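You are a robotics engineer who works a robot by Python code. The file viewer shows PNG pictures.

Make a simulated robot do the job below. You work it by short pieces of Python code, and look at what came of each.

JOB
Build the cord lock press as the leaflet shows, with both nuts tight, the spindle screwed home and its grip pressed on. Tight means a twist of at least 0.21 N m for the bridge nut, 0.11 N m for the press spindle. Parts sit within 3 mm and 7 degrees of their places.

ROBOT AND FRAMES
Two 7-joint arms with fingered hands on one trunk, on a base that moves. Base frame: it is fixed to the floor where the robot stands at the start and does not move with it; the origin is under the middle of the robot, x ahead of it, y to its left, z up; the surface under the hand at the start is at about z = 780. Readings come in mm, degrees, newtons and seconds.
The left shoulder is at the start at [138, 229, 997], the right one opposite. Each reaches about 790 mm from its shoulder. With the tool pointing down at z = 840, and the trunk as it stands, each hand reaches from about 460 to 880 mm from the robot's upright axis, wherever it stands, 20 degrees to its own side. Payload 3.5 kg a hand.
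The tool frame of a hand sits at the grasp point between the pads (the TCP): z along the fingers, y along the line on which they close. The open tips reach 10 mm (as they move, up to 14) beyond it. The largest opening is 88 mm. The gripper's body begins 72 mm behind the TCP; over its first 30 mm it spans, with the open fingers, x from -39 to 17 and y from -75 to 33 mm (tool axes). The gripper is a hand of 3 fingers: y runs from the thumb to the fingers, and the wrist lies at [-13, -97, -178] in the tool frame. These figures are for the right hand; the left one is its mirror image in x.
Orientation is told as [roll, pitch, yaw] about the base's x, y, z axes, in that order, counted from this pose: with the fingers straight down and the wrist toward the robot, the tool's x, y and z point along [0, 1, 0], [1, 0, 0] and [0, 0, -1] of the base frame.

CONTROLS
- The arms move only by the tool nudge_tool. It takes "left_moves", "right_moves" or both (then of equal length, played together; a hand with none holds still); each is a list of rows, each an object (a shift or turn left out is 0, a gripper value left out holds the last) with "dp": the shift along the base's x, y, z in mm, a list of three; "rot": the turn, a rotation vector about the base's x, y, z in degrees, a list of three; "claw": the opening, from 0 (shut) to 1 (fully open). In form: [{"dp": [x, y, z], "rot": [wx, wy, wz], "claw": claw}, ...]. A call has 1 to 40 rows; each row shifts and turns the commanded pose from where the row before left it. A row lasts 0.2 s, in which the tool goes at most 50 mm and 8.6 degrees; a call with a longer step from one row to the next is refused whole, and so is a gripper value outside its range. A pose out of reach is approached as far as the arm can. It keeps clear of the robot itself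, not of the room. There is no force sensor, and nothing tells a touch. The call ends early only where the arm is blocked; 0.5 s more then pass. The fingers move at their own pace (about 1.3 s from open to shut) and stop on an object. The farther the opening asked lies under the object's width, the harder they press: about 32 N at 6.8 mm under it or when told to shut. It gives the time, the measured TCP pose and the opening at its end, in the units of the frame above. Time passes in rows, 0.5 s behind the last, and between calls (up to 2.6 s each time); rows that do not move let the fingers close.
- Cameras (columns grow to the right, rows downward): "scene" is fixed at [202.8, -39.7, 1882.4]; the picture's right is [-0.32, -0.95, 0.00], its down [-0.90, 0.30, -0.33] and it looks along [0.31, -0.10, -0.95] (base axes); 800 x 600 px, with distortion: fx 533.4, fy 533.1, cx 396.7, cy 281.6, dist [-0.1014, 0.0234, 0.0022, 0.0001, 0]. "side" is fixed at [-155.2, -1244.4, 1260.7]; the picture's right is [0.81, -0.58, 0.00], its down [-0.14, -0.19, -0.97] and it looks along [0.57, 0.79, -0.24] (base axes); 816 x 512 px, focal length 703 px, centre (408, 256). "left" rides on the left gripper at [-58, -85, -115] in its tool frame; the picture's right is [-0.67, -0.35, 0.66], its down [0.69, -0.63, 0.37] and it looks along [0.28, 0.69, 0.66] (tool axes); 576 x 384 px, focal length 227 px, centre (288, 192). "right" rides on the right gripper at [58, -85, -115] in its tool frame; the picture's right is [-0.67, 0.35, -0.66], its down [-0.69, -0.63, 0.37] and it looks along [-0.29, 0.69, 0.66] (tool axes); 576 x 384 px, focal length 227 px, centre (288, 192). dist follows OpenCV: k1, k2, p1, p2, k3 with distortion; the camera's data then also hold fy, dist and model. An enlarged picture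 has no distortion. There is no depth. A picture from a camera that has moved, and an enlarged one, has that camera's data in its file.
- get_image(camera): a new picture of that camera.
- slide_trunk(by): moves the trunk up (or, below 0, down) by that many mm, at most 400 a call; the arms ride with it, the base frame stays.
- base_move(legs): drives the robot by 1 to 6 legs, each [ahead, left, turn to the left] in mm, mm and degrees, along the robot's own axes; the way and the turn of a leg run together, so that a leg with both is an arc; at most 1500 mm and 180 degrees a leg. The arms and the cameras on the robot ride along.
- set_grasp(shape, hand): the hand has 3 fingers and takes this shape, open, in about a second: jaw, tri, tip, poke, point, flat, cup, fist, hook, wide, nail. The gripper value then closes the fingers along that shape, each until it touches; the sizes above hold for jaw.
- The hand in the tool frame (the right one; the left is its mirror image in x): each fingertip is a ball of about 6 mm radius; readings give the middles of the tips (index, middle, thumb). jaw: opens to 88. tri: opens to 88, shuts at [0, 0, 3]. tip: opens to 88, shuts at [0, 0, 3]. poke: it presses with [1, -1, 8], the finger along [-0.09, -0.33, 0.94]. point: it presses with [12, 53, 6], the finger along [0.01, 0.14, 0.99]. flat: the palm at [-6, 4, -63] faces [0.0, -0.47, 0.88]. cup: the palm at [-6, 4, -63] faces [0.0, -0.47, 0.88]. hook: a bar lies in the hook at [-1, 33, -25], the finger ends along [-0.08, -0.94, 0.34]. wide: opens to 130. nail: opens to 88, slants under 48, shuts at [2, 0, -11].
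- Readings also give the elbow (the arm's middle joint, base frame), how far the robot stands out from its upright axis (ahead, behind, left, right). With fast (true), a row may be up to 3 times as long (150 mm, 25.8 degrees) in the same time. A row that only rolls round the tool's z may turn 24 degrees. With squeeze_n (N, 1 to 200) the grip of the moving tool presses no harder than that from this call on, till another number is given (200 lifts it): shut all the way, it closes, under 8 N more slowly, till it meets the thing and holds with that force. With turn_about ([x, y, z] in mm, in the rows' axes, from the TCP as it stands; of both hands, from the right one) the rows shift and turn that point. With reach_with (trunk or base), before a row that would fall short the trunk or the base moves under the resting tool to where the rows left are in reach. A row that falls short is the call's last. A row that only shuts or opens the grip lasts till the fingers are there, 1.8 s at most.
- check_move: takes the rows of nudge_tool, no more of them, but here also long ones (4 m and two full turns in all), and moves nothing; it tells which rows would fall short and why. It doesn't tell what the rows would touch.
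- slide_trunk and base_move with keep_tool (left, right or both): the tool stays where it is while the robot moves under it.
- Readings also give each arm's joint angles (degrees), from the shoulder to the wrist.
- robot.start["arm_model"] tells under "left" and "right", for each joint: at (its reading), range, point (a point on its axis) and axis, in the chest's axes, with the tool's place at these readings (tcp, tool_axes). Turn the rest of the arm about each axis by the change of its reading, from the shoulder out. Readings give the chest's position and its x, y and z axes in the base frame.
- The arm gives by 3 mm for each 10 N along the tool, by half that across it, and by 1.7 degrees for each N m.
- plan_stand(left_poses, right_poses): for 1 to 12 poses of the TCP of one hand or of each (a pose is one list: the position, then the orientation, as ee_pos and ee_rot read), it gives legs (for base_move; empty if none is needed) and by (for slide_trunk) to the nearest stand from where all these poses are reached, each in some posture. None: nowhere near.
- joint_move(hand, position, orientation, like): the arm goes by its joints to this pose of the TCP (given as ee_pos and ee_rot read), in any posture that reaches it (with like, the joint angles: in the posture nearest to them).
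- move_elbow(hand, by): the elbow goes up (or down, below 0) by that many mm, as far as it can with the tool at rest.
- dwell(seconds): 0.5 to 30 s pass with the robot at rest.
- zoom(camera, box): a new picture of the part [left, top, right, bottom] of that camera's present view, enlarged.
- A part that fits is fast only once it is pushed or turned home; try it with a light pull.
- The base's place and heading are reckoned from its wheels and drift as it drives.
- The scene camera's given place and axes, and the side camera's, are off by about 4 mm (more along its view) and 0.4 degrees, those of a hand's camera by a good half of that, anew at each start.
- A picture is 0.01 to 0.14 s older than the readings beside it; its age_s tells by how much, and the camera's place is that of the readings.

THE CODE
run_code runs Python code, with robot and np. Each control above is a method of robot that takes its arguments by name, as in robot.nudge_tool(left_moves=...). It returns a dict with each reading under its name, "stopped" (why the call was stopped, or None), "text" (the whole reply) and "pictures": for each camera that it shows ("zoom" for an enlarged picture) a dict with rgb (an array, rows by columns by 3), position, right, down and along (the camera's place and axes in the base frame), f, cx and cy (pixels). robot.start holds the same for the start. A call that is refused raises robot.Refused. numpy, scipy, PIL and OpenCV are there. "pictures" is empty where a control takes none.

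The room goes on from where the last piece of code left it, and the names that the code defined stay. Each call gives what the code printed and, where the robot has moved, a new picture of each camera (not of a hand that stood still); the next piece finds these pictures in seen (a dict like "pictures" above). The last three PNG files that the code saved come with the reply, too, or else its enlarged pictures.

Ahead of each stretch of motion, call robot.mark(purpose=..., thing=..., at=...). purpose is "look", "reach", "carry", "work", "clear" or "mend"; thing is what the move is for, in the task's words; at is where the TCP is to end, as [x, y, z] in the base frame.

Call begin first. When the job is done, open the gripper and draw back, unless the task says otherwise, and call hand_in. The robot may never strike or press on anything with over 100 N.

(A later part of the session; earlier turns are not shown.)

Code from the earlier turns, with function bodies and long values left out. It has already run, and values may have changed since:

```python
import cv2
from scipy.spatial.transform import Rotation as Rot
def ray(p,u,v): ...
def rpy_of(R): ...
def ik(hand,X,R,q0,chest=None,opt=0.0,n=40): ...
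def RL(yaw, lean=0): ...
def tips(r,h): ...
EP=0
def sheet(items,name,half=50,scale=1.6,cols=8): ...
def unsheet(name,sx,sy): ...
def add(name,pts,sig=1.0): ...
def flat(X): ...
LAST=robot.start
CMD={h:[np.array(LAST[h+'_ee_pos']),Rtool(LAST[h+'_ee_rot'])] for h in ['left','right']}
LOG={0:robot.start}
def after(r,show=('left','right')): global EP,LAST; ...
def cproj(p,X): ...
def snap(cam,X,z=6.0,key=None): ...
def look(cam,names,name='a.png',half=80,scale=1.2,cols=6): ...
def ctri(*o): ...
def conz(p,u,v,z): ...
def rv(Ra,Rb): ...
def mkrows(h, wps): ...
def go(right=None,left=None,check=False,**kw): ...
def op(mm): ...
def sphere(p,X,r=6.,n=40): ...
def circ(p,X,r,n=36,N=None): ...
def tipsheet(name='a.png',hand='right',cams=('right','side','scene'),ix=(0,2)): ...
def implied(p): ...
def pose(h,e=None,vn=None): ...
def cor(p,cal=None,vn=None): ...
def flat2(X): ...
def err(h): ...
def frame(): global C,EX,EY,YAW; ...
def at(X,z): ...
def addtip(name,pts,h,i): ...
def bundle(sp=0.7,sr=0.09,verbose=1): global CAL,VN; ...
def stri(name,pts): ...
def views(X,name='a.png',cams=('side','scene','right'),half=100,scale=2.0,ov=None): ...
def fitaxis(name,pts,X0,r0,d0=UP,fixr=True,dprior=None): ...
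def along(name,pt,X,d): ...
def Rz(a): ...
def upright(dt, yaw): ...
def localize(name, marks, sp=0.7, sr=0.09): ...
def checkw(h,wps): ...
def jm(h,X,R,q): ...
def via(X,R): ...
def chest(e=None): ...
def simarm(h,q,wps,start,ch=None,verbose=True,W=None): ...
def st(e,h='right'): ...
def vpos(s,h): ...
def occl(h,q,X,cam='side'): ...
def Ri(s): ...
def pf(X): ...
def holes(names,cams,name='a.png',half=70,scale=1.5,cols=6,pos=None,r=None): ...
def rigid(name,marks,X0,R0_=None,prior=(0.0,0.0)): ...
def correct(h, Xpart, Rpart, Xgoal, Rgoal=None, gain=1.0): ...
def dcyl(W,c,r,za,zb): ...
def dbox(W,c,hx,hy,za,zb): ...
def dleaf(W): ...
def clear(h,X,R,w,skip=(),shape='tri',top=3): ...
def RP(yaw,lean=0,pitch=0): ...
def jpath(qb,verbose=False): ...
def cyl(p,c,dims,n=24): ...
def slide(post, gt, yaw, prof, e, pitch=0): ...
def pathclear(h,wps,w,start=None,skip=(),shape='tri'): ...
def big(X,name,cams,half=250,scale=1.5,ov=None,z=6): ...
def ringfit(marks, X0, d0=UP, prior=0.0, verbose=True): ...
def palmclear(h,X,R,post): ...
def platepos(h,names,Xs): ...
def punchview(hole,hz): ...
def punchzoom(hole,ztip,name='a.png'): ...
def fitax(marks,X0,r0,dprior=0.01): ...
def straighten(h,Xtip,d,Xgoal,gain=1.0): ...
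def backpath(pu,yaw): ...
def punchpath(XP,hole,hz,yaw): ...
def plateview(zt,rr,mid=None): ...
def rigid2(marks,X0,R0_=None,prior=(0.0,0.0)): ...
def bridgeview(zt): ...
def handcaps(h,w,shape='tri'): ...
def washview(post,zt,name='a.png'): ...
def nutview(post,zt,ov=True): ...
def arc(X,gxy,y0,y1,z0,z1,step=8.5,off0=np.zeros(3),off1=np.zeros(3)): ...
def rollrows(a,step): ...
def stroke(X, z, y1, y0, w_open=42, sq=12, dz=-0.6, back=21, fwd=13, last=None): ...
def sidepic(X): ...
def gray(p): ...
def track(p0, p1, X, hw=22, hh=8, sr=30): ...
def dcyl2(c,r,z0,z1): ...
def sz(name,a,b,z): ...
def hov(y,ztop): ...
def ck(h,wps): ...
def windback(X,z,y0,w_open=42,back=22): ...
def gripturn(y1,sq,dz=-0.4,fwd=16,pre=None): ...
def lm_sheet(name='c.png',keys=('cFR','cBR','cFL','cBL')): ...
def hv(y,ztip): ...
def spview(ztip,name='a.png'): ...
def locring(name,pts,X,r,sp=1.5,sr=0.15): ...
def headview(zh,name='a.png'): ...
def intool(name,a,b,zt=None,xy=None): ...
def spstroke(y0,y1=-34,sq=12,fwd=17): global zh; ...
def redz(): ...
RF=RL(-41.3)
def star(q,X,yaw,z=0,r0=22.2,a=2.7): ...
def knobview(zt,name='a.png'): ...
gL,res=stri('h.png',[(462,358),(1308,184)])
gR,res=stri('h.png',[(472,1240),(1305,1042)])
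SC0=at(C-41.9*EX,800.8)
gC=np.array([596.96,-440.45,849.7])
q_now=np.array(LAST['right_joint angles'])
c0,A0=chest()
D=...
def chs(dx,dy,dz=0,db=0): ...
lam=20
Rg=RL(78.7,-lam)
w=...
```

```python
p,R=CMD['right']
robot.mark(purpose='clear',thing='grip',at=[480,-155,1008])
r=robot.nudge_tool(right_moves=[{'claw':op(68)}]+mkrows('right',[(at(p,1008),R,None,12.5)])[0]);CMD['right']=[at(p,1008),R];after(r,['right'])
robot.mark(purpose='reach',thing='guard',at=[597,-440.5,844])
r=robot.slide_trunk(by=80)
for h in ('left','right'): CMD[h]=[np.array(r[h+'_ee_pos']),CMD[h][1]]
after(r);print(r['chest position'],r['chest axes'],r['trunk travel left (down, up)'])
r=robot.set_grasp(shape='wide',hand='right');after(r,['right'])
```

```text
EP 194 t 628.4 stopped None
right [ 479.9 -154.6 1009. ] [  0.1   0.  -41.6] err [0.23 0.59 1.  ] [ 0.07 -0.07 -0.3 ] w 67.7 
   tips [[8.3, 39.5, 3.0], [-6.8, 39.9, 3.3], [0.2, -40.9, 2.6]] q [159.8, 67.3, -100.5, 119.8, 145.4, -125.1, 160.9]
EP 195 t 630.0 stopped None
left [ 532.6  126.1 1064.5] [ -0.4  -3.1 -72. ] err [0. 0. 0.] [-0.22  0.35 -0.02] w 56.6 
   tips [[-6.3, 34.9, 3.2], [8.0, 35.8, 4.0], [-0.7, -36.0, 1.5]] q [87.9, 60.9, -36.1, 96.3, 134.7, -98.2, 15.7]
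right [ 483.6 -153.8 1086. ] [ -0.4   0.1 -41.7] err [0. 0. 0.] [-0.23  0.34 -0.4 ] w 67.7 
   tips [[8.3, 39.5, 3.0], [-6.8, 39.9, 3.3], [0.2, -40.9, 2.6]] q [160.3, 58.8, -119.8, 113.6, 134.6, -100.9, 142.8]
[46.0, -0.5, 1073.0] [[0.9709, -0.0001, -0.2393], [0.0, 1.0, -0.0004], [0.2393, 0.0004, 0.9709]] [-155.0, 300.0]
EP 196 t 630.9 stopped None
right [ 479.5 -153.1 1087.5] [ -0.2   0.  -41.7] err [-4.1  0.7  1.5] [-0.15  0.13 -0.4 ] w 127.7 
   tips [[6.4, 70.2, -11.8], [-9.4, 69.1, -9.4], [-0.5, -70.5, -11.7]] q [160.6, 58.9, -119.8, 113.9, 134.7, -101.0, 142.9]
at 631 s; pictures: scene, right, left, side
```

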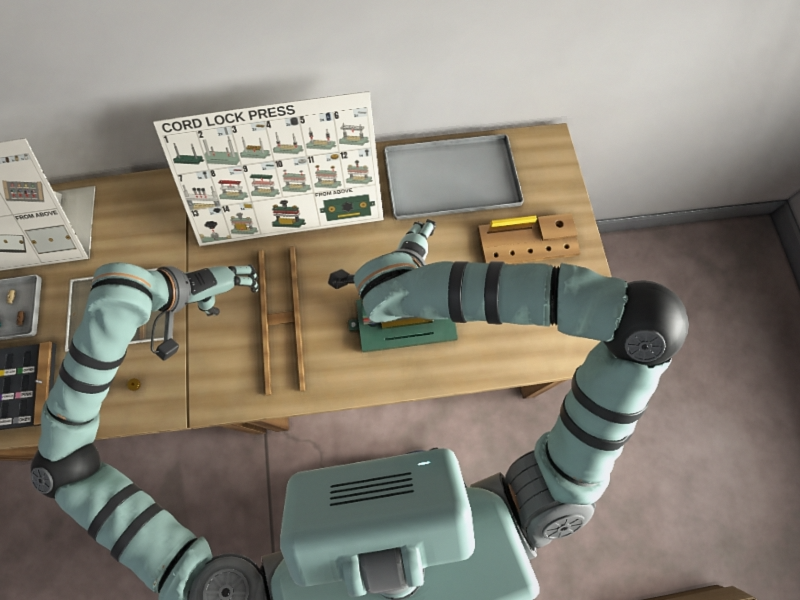

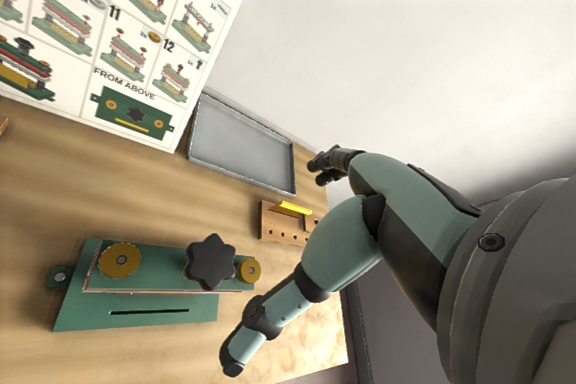

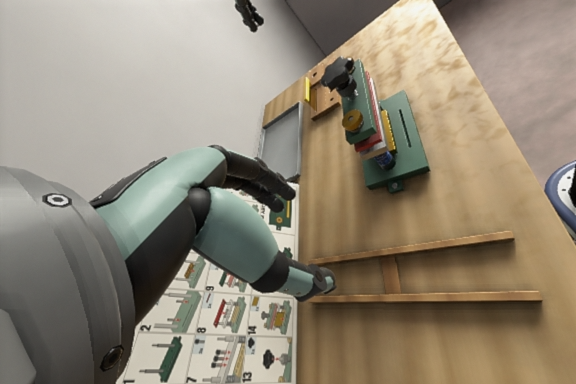

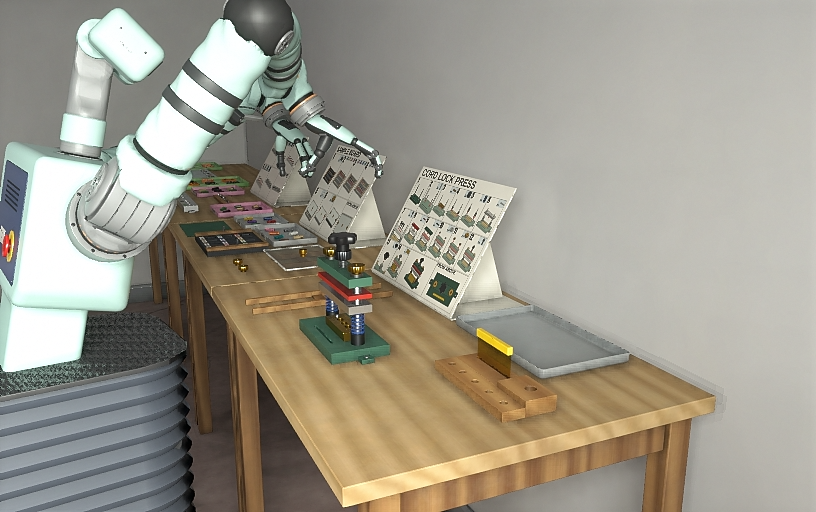

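```python
CMD['right'][0]=np.array([480.3,-153.8,1087.3]);p,R=CMD['right']
lam=20;RG=RL(78.7,-lam);GG=np.array([-1.0,0,0.0])
PG=at(gC,843.9)-RG@GG
def opw(mm): return mm/129.
wG=[((540,-300,1030),RL(5,-6),opw(114),45),((588,-428,910),RL(62,-17),None,42),(PG+[0,0,26],RG,None,22)]
wS=[(PG,RG),(PG+[0,0,40],RG),((440,-330,890),RG),((422,-210,888),RG),(at(SC0,872),RG),(at(SC0,846),RG)]
o=simarm('right',LAST['right_joint angles'],wG+wS,st(EP,'right'))
print(ck('right',wG+wS)[:400])
pathclear('right',wG,114);pathclear('right',wS,98,start=(PG+[0,0,26],RG),skip=('guard',))
print(clear('right',at(SC0,847),RG,98,top=5),clear('right',at(SC0,847),RG,114,top=5))
print([occl('right',a[0],SC0+[0,0,10]) for a in o[-2:]])
```

```text
[ 540. -300. 1030.] [ 136.   92. -109.  115.  105.  -73.   65.] e0 m29 [ 213. -480. 1219.] 1219
[ 588. -428.  910.] [ 102.   93. -101.   83.  153.  -51.  -64.] e0 m11 [ 224. -500. 1154.] 1154
[ 596. -440.  870.] [ 87.  87. -89.  70. 164. -64. -88.] e9 m0 [ 249. -495. 1117.] 1117
[ 596. -440.  844.] [ 81.  85. -86.  69. 164. -62. -90.] e5 m0 [ 252. -496. 1102.] 1102
[ 596. -440.  884.] [ 86.  87. -85.  70. 164. -66. -84.] e0 m0 [ 245. -497. 1118.] 1110
[ 440. -330.  890.] [ 86. 113. -87. 125. 138. -39. -66.] e0 m19 [ 122. -522. 1166.] 1124
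[ 422. -210.  888.] [ 89. 100. -83. 140.  95. -36. -13.] e0 m4 [ 187. -515. 1150.] 1150
[ 439. -147.  872.] [ 89.  85. -82. 137.  78. -43.  11.] e0 m7 [ 260. -488. 1124.] 1124
[ 439. -147.  846.] [ 85.  83. -83. 137.  71. -41.  13.] e0 m7 [ 266. -487. 1108.] 1108
every row is in reach
   [ 540. -300. 1030.] (67.5, 'knobP', np.float64(0.48))
   [ 588. -428.  910.] (49.3, 'guard', np.float64(1.0))
   [ 596. -440.  870.] (8.5, 'guard', np.float64(1.0))
   [ 596. -440.  844.] (35.0, 'rack', np.float64(1.0))
   [ 596. -440.  884.] (41.7, 'rack', np.float64(0.17))
   [ 440. -330.  890.] (28.4, 'red', np.float64(1.0))
   [ 422. -210.  888.] (-10.5, 'bridge', np.float64(0.4))
   [ 439. -147.  872.] (6.0, 'grey', np.float64(1.0))
   [ 439. -147.  846.] (6.0, 'grey', np.float64(0.25))
[(7.8, 'grey'), (9.6, 'bridge'), (11.9, 'red'), (15.0, 'spindle'), (19.1, 'sprL')] [(7.8, 'grey'), (9.6, 'bridge'), (11.9, 'red'), (15.0, 'spindle'), (16.7, 'sprL')]
[np.float64(160.0), np.float64(135.0)]
at 631 s; pictures: scene, side
```

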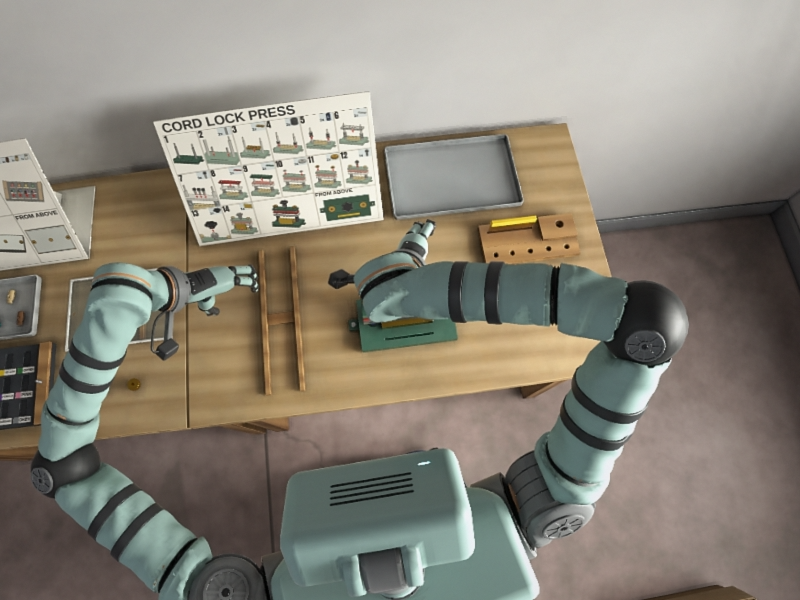

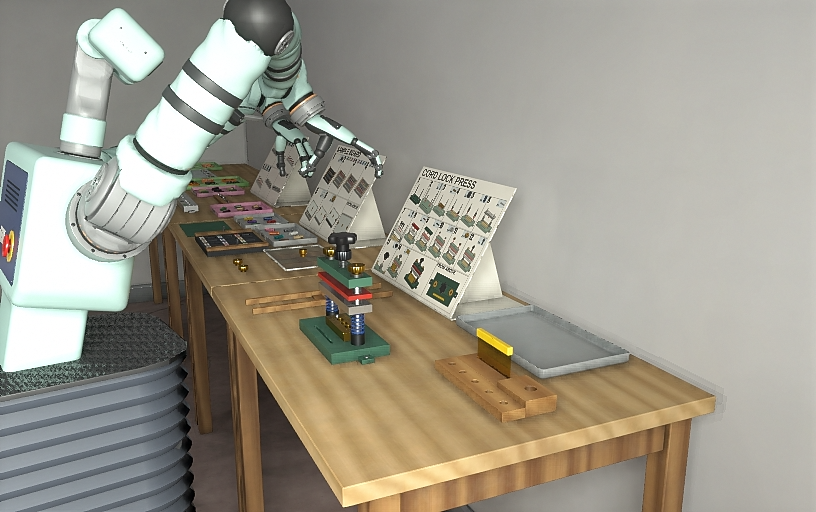

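```python
lam=18;RG=RL(78.7,-lam);PG=at(gC,843.9)-RG@GG
def PP(ex,ey,z): return at(C+ex*EX+ey*EY,z)
wG=[((540,-300,1030),RL(5,-6),opw(114),45),((588,-428,910),RL(62,-16),None,42),(PG+[0,0,24],RG,None,21),(PG+[0,0,24],RG,None,21)]
wS=[(PG,RG),(PG+[0,0,40],RG),(PP(-54,-172,886),RG),(PP(-54,-20,880),RG),(at(SC0,868),RG),(at(SC0,846),RG)]
t=ck('right',wG+wS);print(t[:300]);pathclear('right',wS,98,start=(PG+[0,0,26],RG),skip=('guard',))
if 'every row' in t:
    r=go(right=wG)
    it=[]
    for X,n in ((gL,'L'),(gR,'R')):
        for c,z in (('right',4),('side',6),('scene',6)):
            q=snap(c,X+[0,0,6],z=z)
            if q is not None: it.append((q,cproj(q,X+[0,0,6]),c+n,[circ(q,X,4.5)]))
    sheet(it,'a.png',half=130,scale=2.3,cols=3)
```

```text
every row is in reach
   [ 596. -440.  844.] (35.3, 'rack', np.float64(1.0))
   [ 596. -440.  884.] (41.9, 'rack', np.float64(0.17))
   [ 394. -314.  886.] (29.2, 'red', np.float64(0.95))
   [ 423. -165.  880.] (18.3, 'grey', np.float64(1.0))
   [ 439. -147.  868.] (6.0, 'grey', np.float64(1.0))
   [ 439. -147.  846.] (6.2, 'grey', np.float64(0.33))
EP 197 t 635.6 stopped None
right [ 595.7 -441.7  870. ] [-17.9  -0.1  78.4] err [-0.33 -1.44  2.41] [ 0.12  0.08 -0.3 ] w 113.1 
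   tips [[4.3, 62.3, -6.2], [-8.7, 64.1, -5.3], [-0.6, -63.3, -5.5]] q [84.6, 85.6, -85.6, 68.1, 164.7, -67.5, -83.8]
at 636 s; pictures: scene, right, side, a.png
```

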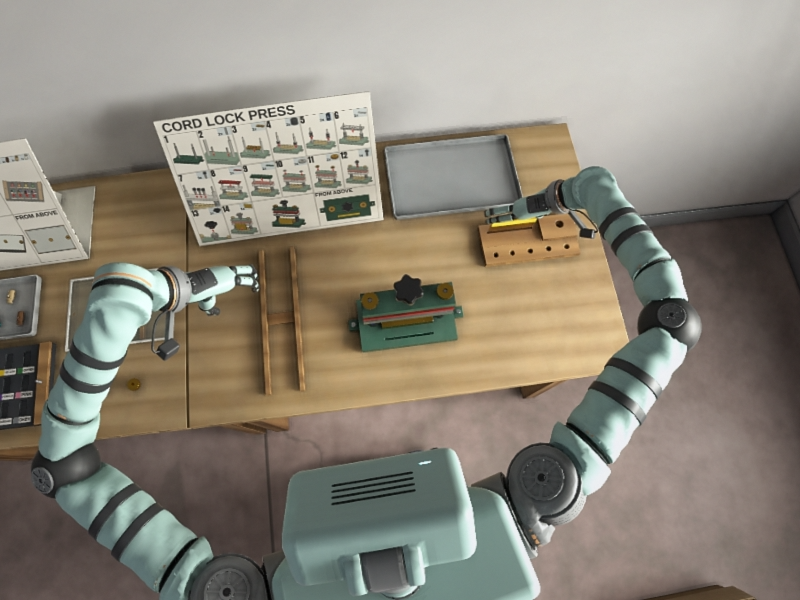

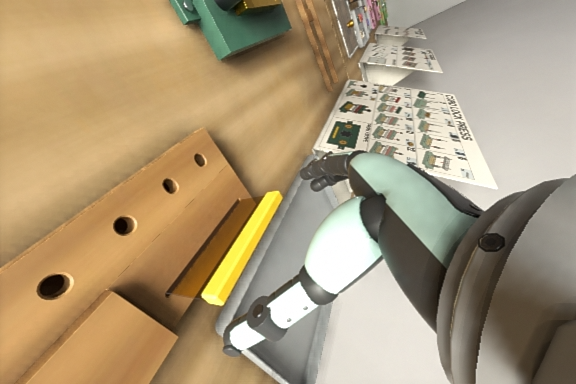

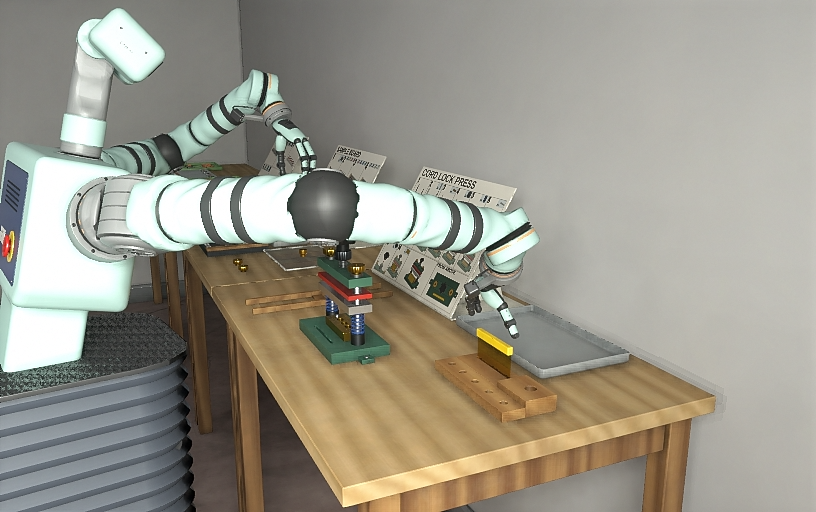

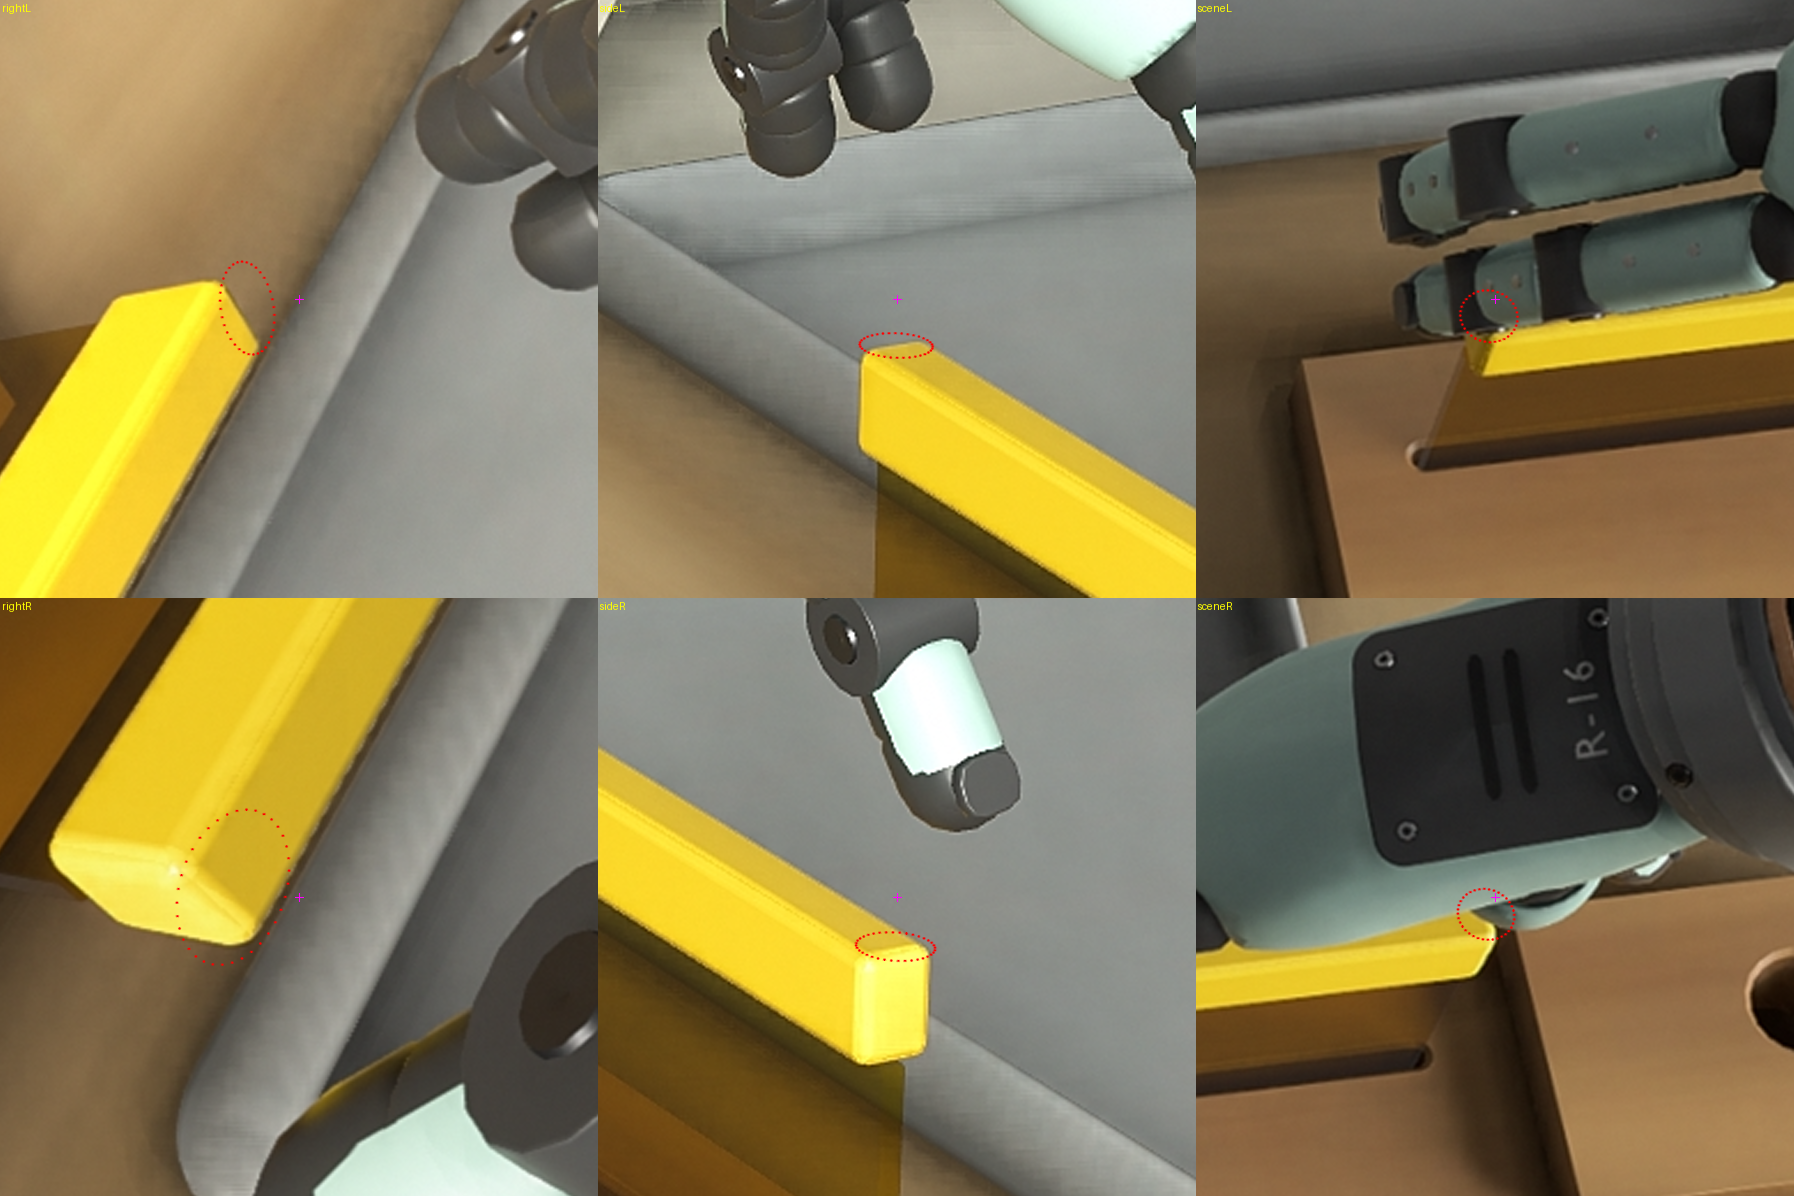

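```python
def onplane(name,a,b,X,n):
    q,u,v,_=unsheet(name,a,b);O,D=ray(cor(q),u,v);return O+D*((X-O)@n)/(D@n)
def gf(X): return np.array([(X-gC)@EX,(X-gC)@EY,X[2]]).round(2)
cp,cR=pose('right',EP)
for n,t in (('index',(5,63,-6)),('middle',(-9,63.5,-5.3)),('thumb',(0,-63.3,-5.5))): print(n,'by reading',gf(cp+cR@t))
eyc=(cp-gC)@EY
print('side index',gf(onplane('a.png',791,134,gC+(eyc+63)*EY,EY)),'middle',gf(onplane('a.png',889,88,gC+(eyc+63.5)*EY,EY)),'thumb',gf(onplane('a.png',956,782,gC+(eyc-63.3)*EY,EY)))
print('side bar L',gf(onplane('a.png',895,347,gC+48.5*EY,EY)),'R',gf(onplane('a.png',894,948,gC-48.5*EY,EY)))
for nm,pts in (('index',[(474,125),(791,134)]),('middle',[(570,232),(889,88)])):
    X,res=stri('a.png',pts);print(nm,gf(X),res,cR.T@(X-cp))
print('hand cam bar L',gf(sz('a.png',238,313,849.7)),'R',gf(sz('a.png',220,897,849.7)))
print('scene index ey',gf(sz('a.png',1432,300,873)),'middle',gf(sz('a.png',1420,208,878)))
```

```text
index by reading [ -7.24  61.56 874.28]
middle by reading [  6.3   61.97 877.92]
thumb by reading [ -3.04 -64.77 875.12]
side index [ -8.28  61.53 874.08] middle [  5.86  62.03 878.  ] thumb [ -3.32 -64.77 875.88]
side bar L [ -0.25  48.5  849.27] R [  0.01 -48.5  849.62]
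index [ -9.16  59.16 874.93] [0.43, 0.43] [ 6.616 60.592 -7.202]
middle [  3.69  58.   879.59] [0.2, 0.2] [-7.054 59.516 -7.688]
hand cam bar L [ -0.91  46.72 849.7 ] R [ -0.28 -49.56 849.7 ]
scene index ey [ -6.87  62.78 873.  ] middle [  6.46  62.97 878.  ]
at 636 s; pictures: none, as the robot has not moved
```

```python
p,R=CMD['right'];RG2=Rz(1.0)@R;PG2=p+0.75*EX+1.4*EY+[0,0,-27.2]
w=[(PG2+[0,0,8],RG2,None,10),(PG2,RG2,None,4.1),(PG2,RG2,None,4)]
t=ck('right',w);print(t[:200])
def gview(dz=0,name='a.png'):
    it=[]
    for X,n in ((gL,'L'),(gR,'R')):
        for c,z in (('right',4),('side',6),('scene',6)):
            q=snap(c,X+[0,0,dz-5],z=z)
            if q is not None: it.append((q,cproj(q,X+[0,0,dz-5]),c+n,[]))
    sheet(it,name,half=130,scale=2.3,cols=3)
if 'every row' in t:
    r=go(right=w+[(PG2,RG2,0.0,4)],squeeze_n=10);gview()
```

```text
every row is in reach
EP 198 t 638.1 stopped None
right [ 596.8 -439.6  842.4] [-17.6  -0.2  79.4] err [-0.24 -0.56  2.01] [ 0.27  0.36 -0.3 ] w 96.4 
   tips [[6.6, 42.3, 4.2], [-9.1, 55.0, 1.0], [0.4, -57.8, -2.8]] q [75.8, 82.7, -76.6, 66.0, 161.3, -67.9, -84.7]
at 639 s; pictures: scene, right, side, a.png
```

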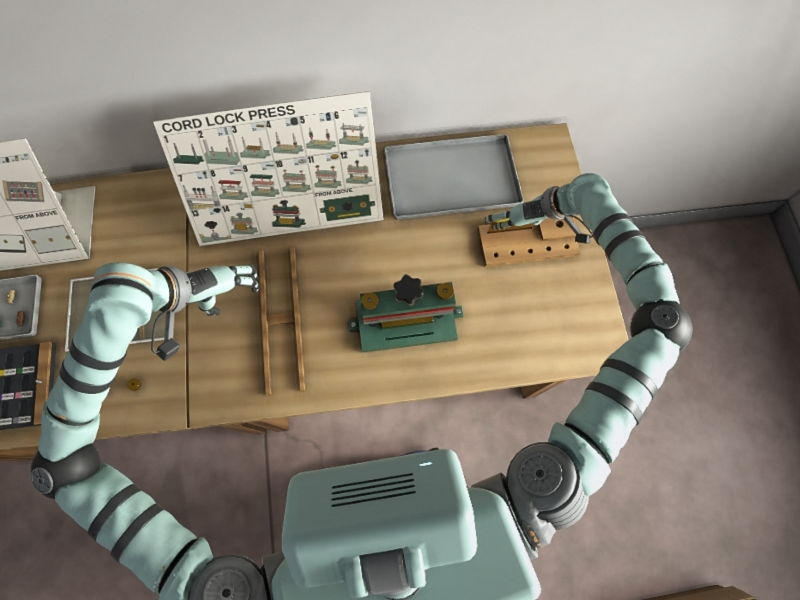

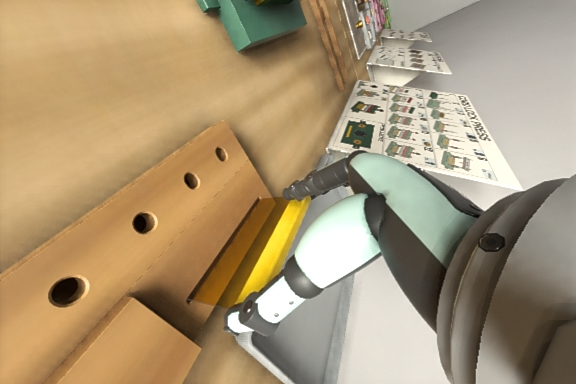

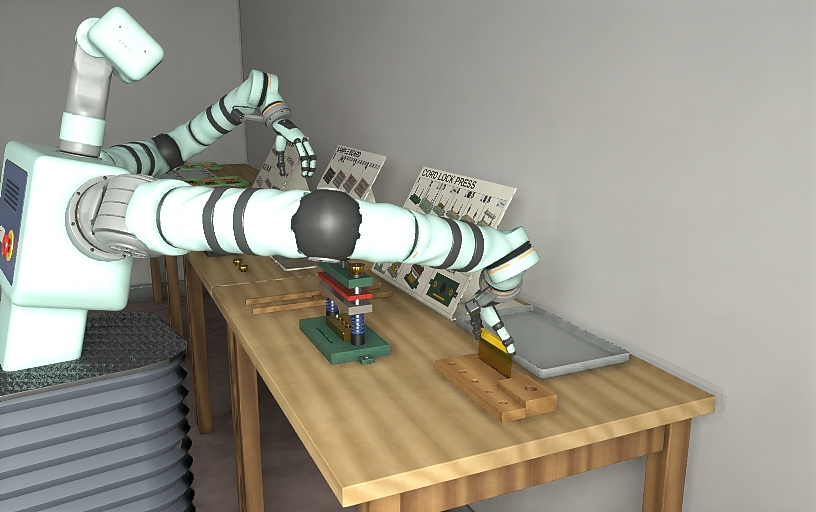

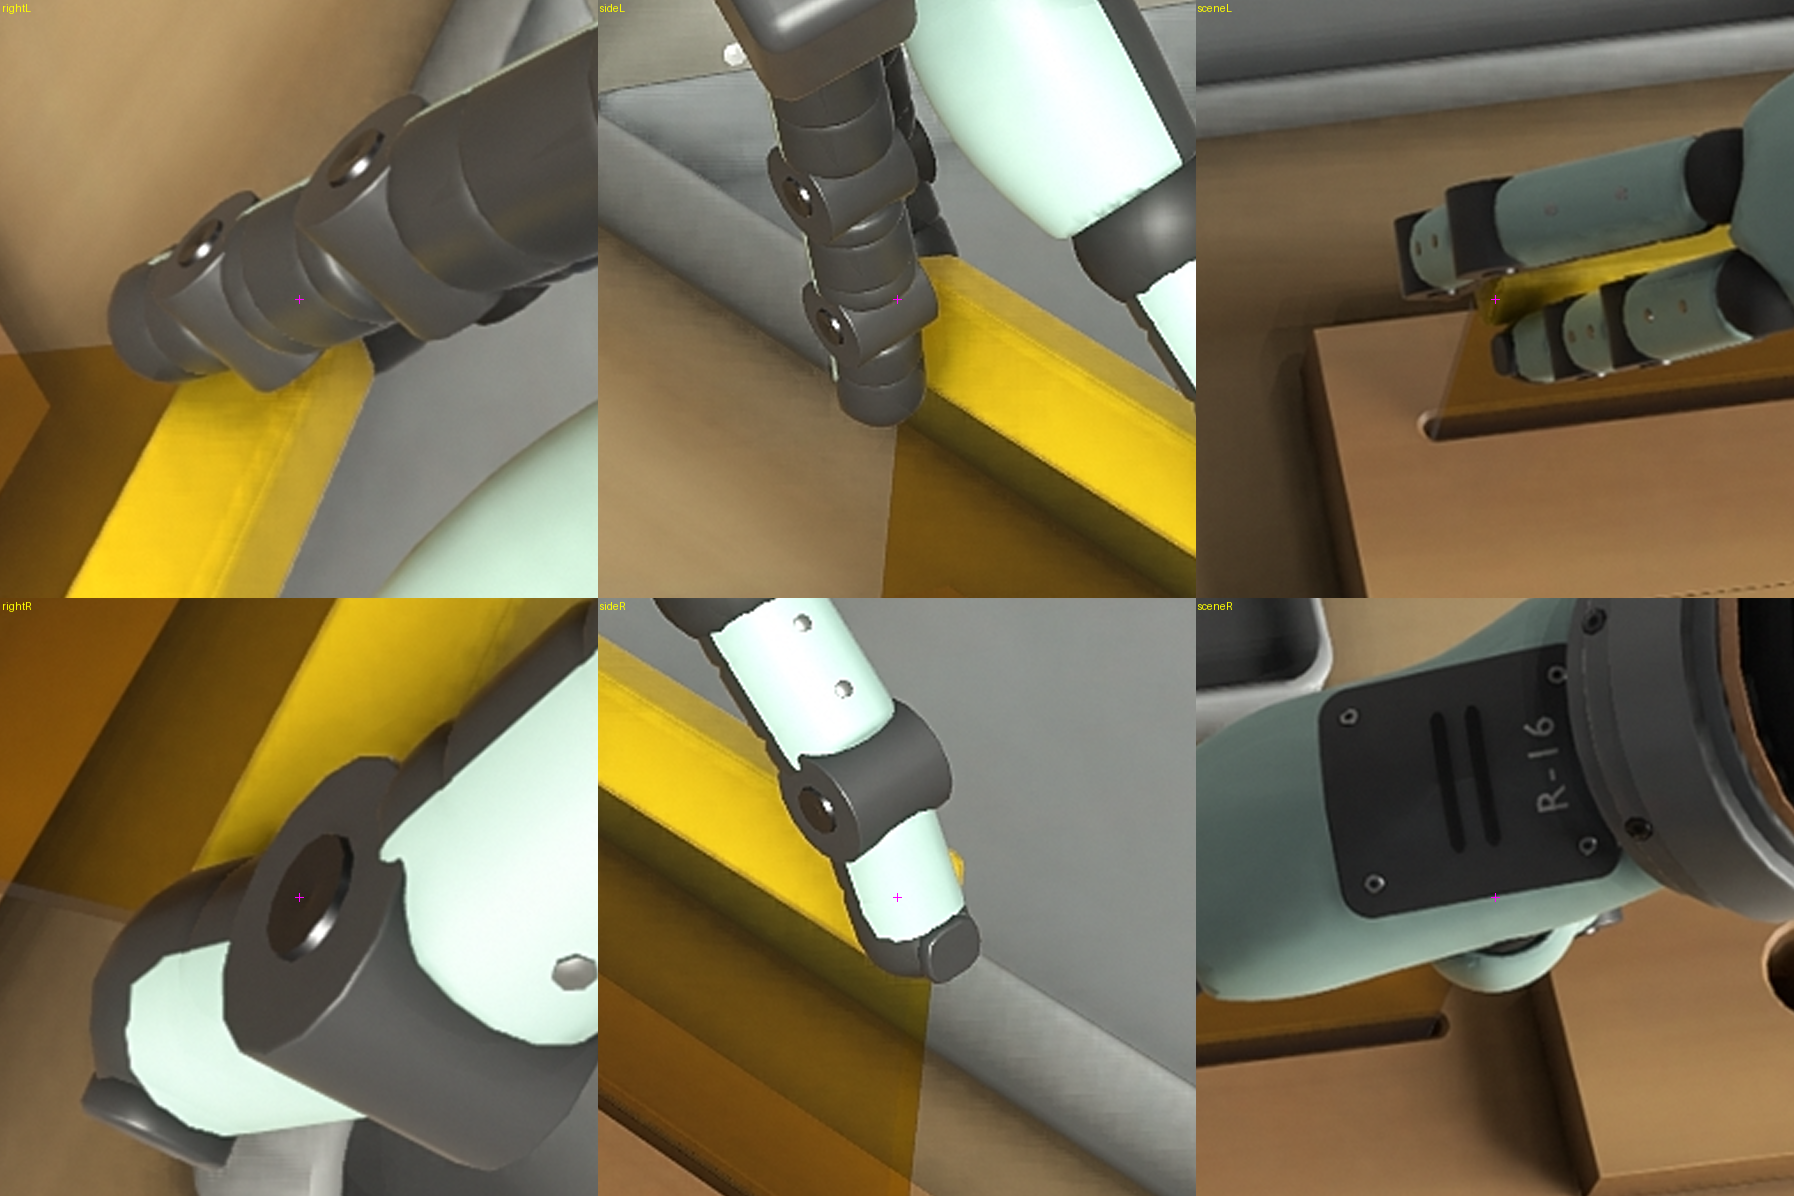

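```python
robot.mark(purpose='mend',thing='guard',at=[float(a) for a in PG2])
r=robot.nudge_tool(right_moves=[{'claw':opw(108)}]);after(r,['right'])
gview()
```

```text
EP 199 t 640.1 stopped None
right [ 597.1 -439.8  842.3] [-17.6  -0.2  79.3] err [ 0.06 -0.76  1.91] [ 0.27  0.36 -0.4 ] w 110.9 
   tips [[5.0, 60.9, -5.7], [-9.0, 60.4, -3.1], [0.0, -61.3, -4.8]] q [75.8, 82.7, -76.6, 66.0, 161.3, -67.8, -84.7]
at 640 s; pictures: scene, right, side, a.png
```

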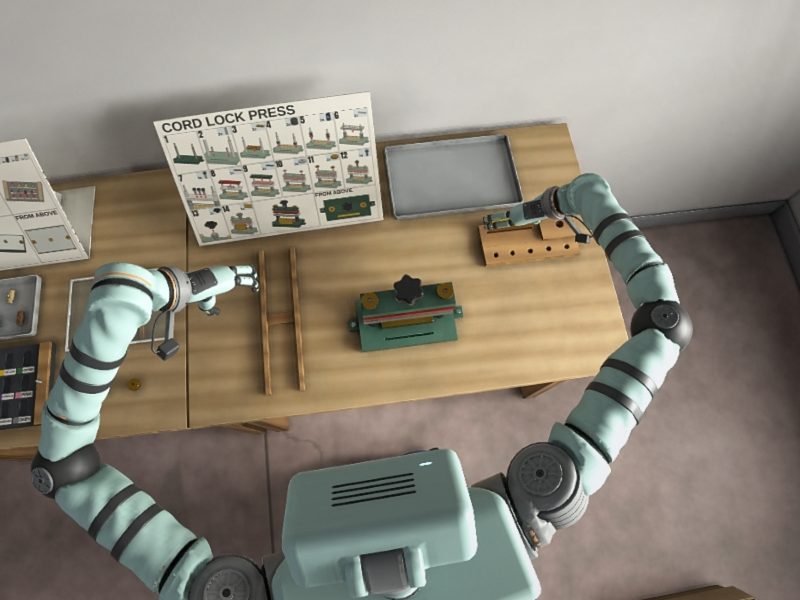

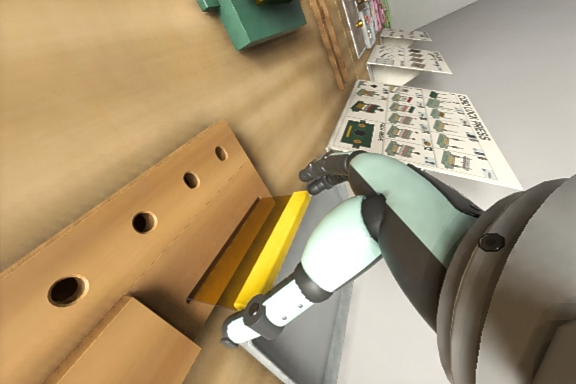

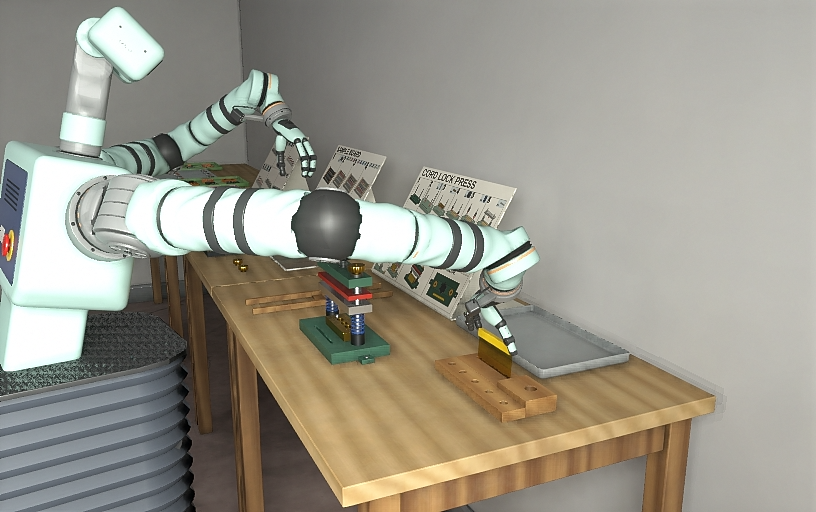

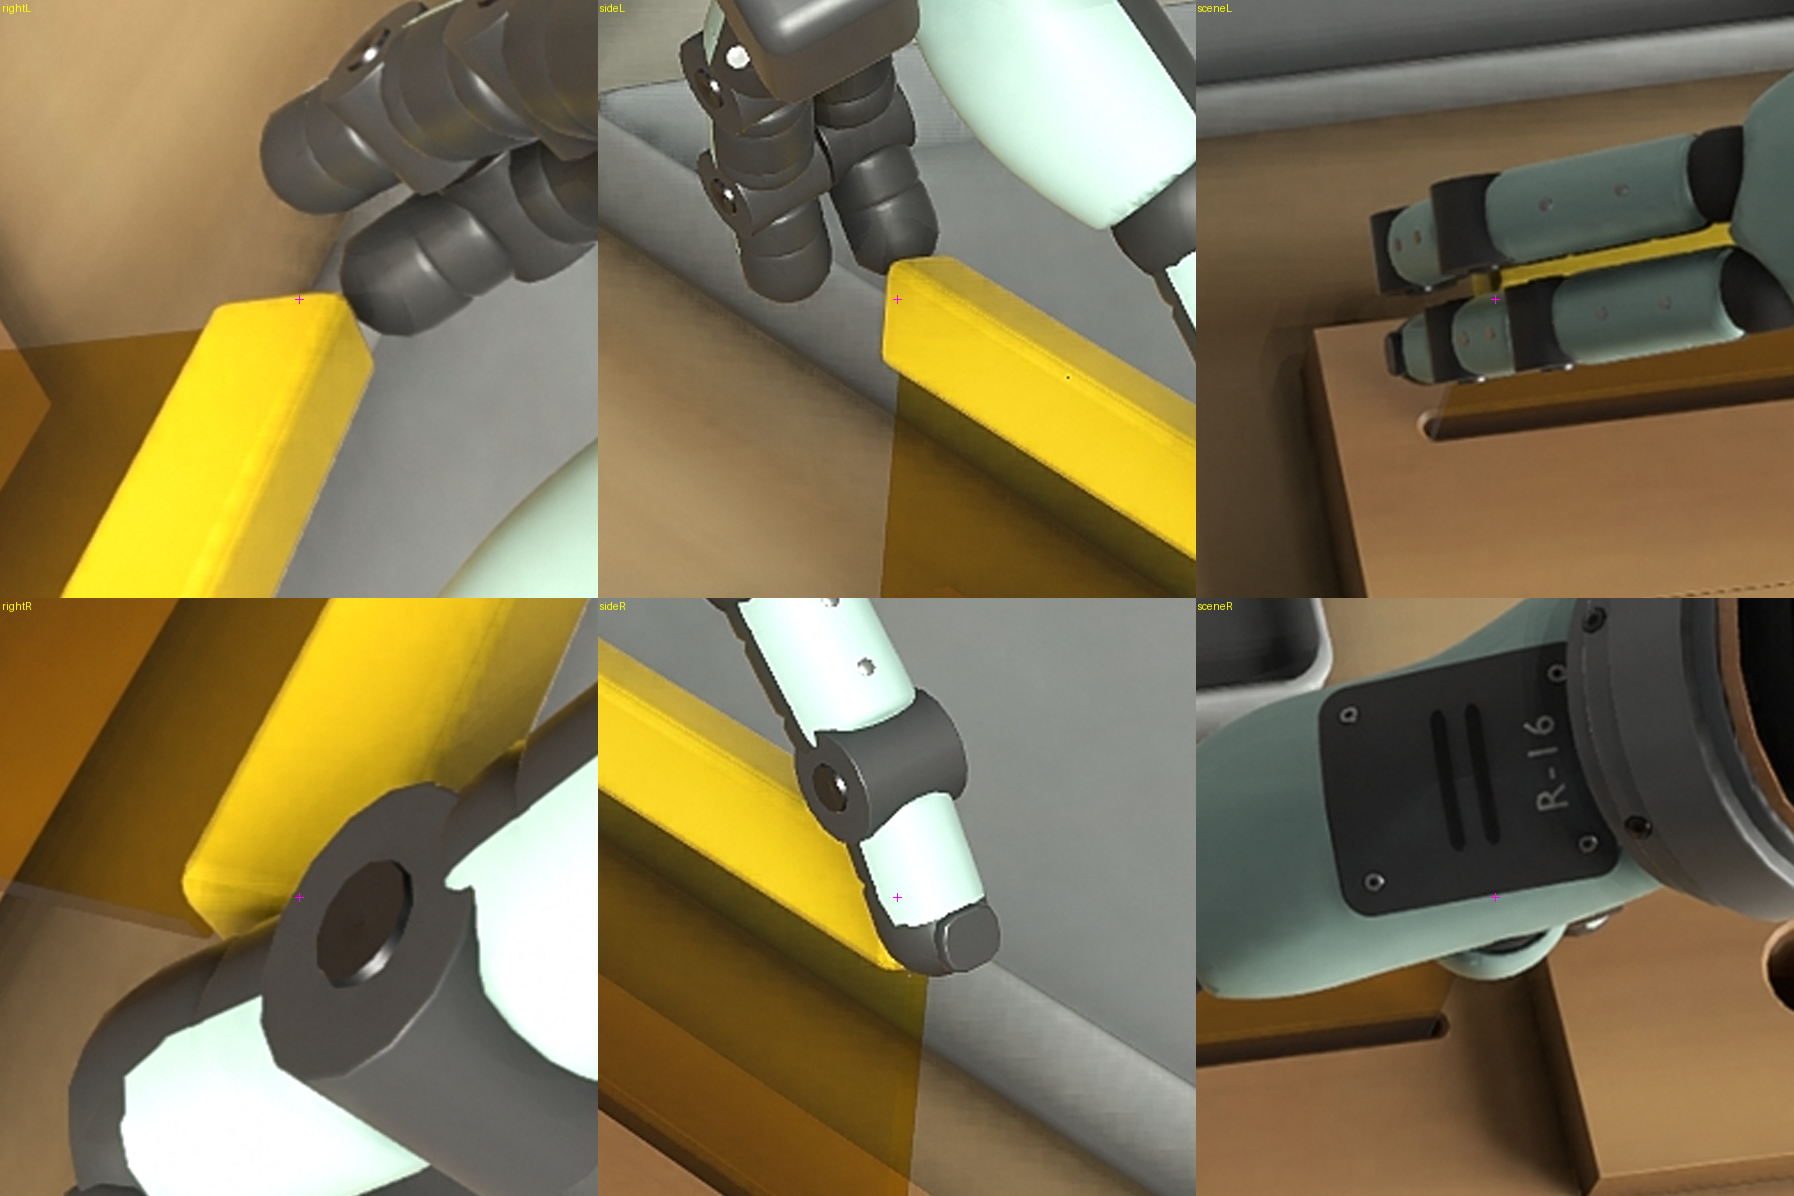

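```python
cp,cR=pose('right',EP);eyc=(cp-gC)@EY;print('eyc',eyc)
for n,t in (('index',(5,60.7,-4.5)),('middle',(-9,60.7,-3.8)),('thumb',(0,-61,-4.5))): print(n,'by reading',gf(cp+cR@t))
for e in (0,-1.5):
    print('side index',gf(onplane('a.png',787,259,gC+(eyc+e+60.7)*EY,EY)),'middle',gf(onplane('a.png',893,230,gC+(eyc+e+60.7)*EY,EY)),'thumb',gf(onplane('a.png',936,929,gC+(eyc+e-61)*EY,EY)))
print('bar L top mid',gf(onplane('a.png',922,260,gC+48.5*EY,EY)),'L front bottom',gf(onplane('a.png',883,358,gC+49*EY,EY)),'R front bottom',gf(onplane('a.png',893,968,gC-49*EY,EY)))
print('plate L front edge',gf(onplane('a.png',898,378,gC+49*EY,EY)),gf(onplane('a.png',881,595,gC+49*EY,EY)),'R back edge',gf(onplane('a.png',928,980,gC-49*EY,EY)),gf(onplane('a.png',909,1190,gC-49*EY,EY)))
for nm,pts in (('index',[(315,157),(787,259)]),('middle',[(398,281),(893,230)]),('barL',[(357,327),(922,260)])):
    X,res=stri('a.png',pts);print(nm,gf(X),res,cR.T@(X-cp))
print('upright ref: front bottom L',gf(onplane('h.png',1260,330,gC+49*EY,EY)),'R',gf(onplane('h.png',1262,1212,gC-49*EY,EY)),'plate L',gf(onplane('h.png',1284,360,gC+49*EY,EY)),gf(onplane('h.png',1274,760,gC+49*EY,EY)),'R',gf(onplane('h.png',1322,1218,gC-49*EY,EY)),gf(onplane('h.png',1306,1665,gC-49*EY,EY)))
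```

```text
eyc 0.6648280048244212
index by reading [ -6.73  61.29 845.29]
middle by reading [  6.83  61.41 848.86]
thumb by reading [ -0.74 -60.36 846.38]
side index [ -8.53  61.36 846.77] middle [  6.61  61.36 848.37] thumb [ -2.23 -60.34 845.61]
side index [ -9.4   59.86 847.39] middle [  5.72  59.86 848.99] thumb [ -3.23 -61.84 846.32]
bar L top mid [  3.26  48.5  849.13] L front bottom [ -1.63  49.   836.84] R front bottom [ -0.35 -49.   836.37]
plate L front edge [  0.6   49.   833.86] [ -0.97  49.   805.37] R back edge [  4.5  -49.   834.09] [  3.05 -49.   808.28]
index [-12.07  53.65 849.77] [0.79, 0.79] [  8.802  53.134 -10.436]
middle [  1.8   52.39 852.18] [0.47, 0.47] [-5.133 51.736 -8.55 ]
barL [  2.    46.1  850.17] [0.16, 0.16] [-4.666 45.445 -6.612]
upright ref: front bottom L [ -4.48  49.   836.9 ] R [ -3.88 -49.   836.4 ] plate L [ -2.08  49.   833.86] [ -1.97  49.   797.98] R [  1.67 -49.   834.98] [  1.84 -49.   797.41]
at 640 s; pictures: none, as the robot has not moved
```

```python
p,R=CMD['right'];RG3=Rz(4.9)@R;PG3=p+0.7*EX+0.4*EY+[0,0,-1.6]
dR=cv2.Rodrigues(np.radians(-3.2)*EY)[0];RS=dR@RG3;print(rpy_of(RG3),rpy_of(RS))
# tool pose over the slot: the bar's middle (3.5 behind gC, z 843) goes over the slot
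BT=RG3.T@(at(gC+3.5*EX,843)-(PG3+[0,0,2]));print('bar mid in tool',BT)
def atslot(ex,ey,z): return PP(ex,ey,z)-RS@BT
wS=[(PG3,RG3),(PG3+[0,0,36]+2*EX,RG3),(atslot(-54,-172,880),RS),(atslot(-52,-20,874),RS),(atslot(-41.9,0,862),RS),(atslot(-41.9,0,845),RS)]
print(ck('right',wS)[:400])
o=simarm('right',LAST['right_joint angles'],wS,st(EP,'right'))
pathclear('right',wS[1:],98,start=(PG3,RG3),skip=('guard',))
print(clear('right',wS[-1][0],RS,112,top=4))
```

```text
[-18.    0.   84.6] [-21.183   0.328  84.591]
bar mid in tool [-3.346 -2.098 -1.235]
every row is in reach
[ 598. -439.  839.] [ 76.  80. -76.  62. 164. -74. -88.] e0 m0 [ 265. -491. 1081.] 1081
[ 600. -439.  875.] [ 80.  82. -76.  62. 164. -78. -84.] e0 m0 [ 263. -492. 1096.] 1089
[ 391. -311.  878.] [ 71. 119. -78. 135. 140. -33. -77.] e0 m9 [  98. -520. 1181.] 1103
[ 423. -163.  872.] [ 76.  88. -68. 139.  86. -44.  -3.] e0 m5 [ 235. -506. 1106.] 1106
[ 437. -145.  860.] [ 76.  82. -69. 136.  82. -46.   0.] e0 m8 [ 259. -495. 1089.] 1089
[ 437. -145.  843.] [ 73.  81. -70. 136.  78. -45.   1.] e0 m8 [ 261. -494. 1078.] 1078
   [ 600. -439.  875.] (36.5, 'rack', np.float64(0.17))
   [ 391. -311.  878.] (30.1, 'red', np.float64(0.9))
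   [ 423. -163.  872.] (19.2, 'grey', np.float64(1.0))
   [ 437. -145.  860.] (9.9, 'grey', np.float64(1.0))
   [ 437. -145.  843.] (13.1, 'grey', np.float64(0.5))
[(13.4, 'bridge'), (14.8, 'grey'), (19.1, 'spindle'), (19.7, 'sprR')]
at 640 s; pictures: scene, side
```

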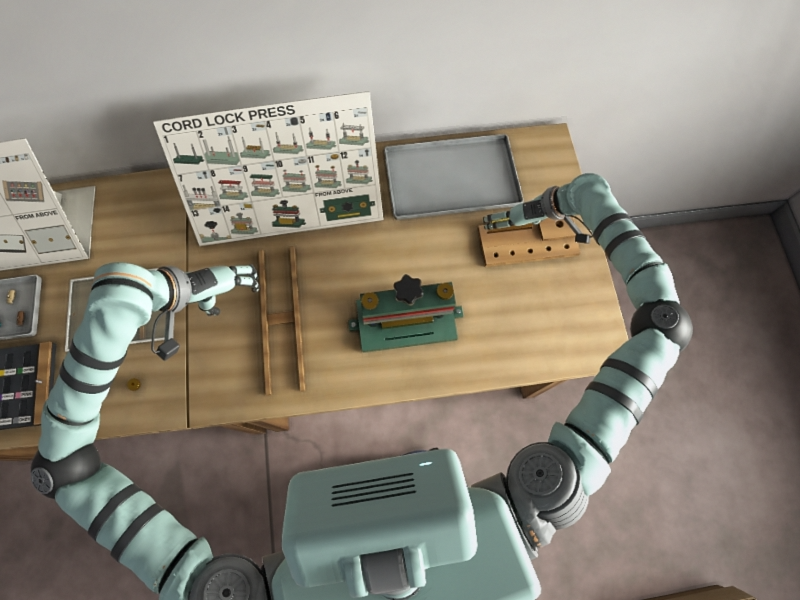

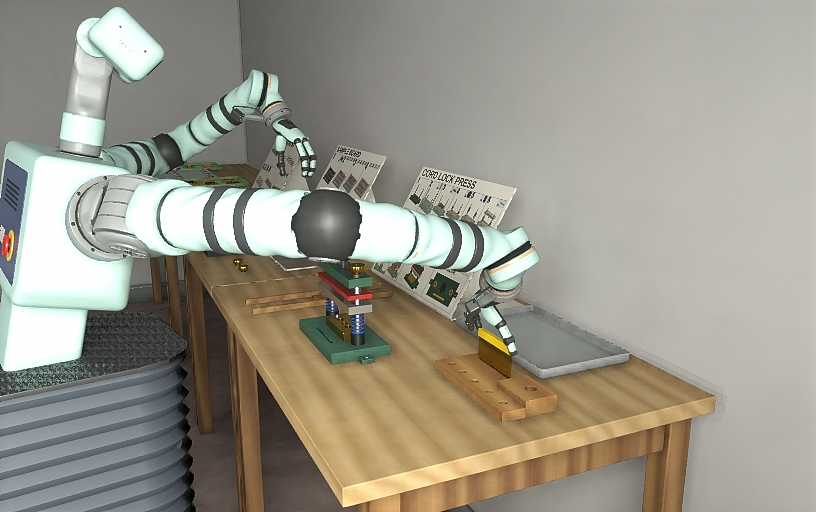

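```python
r=go(right=[(PG3,RG3,None,2,2.5),(PG3,RG3,None,2)])
gview()
```

```text
EP 200 t 641.2 stopped None
right [ 596.9 -439.6  839.9] [-17.9  -0.2  84.2] err [-0.9  -0.82  1.11] [ 0.21  0.08 -0.4 ] w 110.8 
   tips [[4.9, 59.2, -3.5], [-9.0, 60.4, -3.1], [0.0, -61.3, -4.8]] q [71.7, 79.7, -68.4, 61.6, 159.9, -75.6, -85.3]
at 641 s; pictures: scene, right, side, a.png
```

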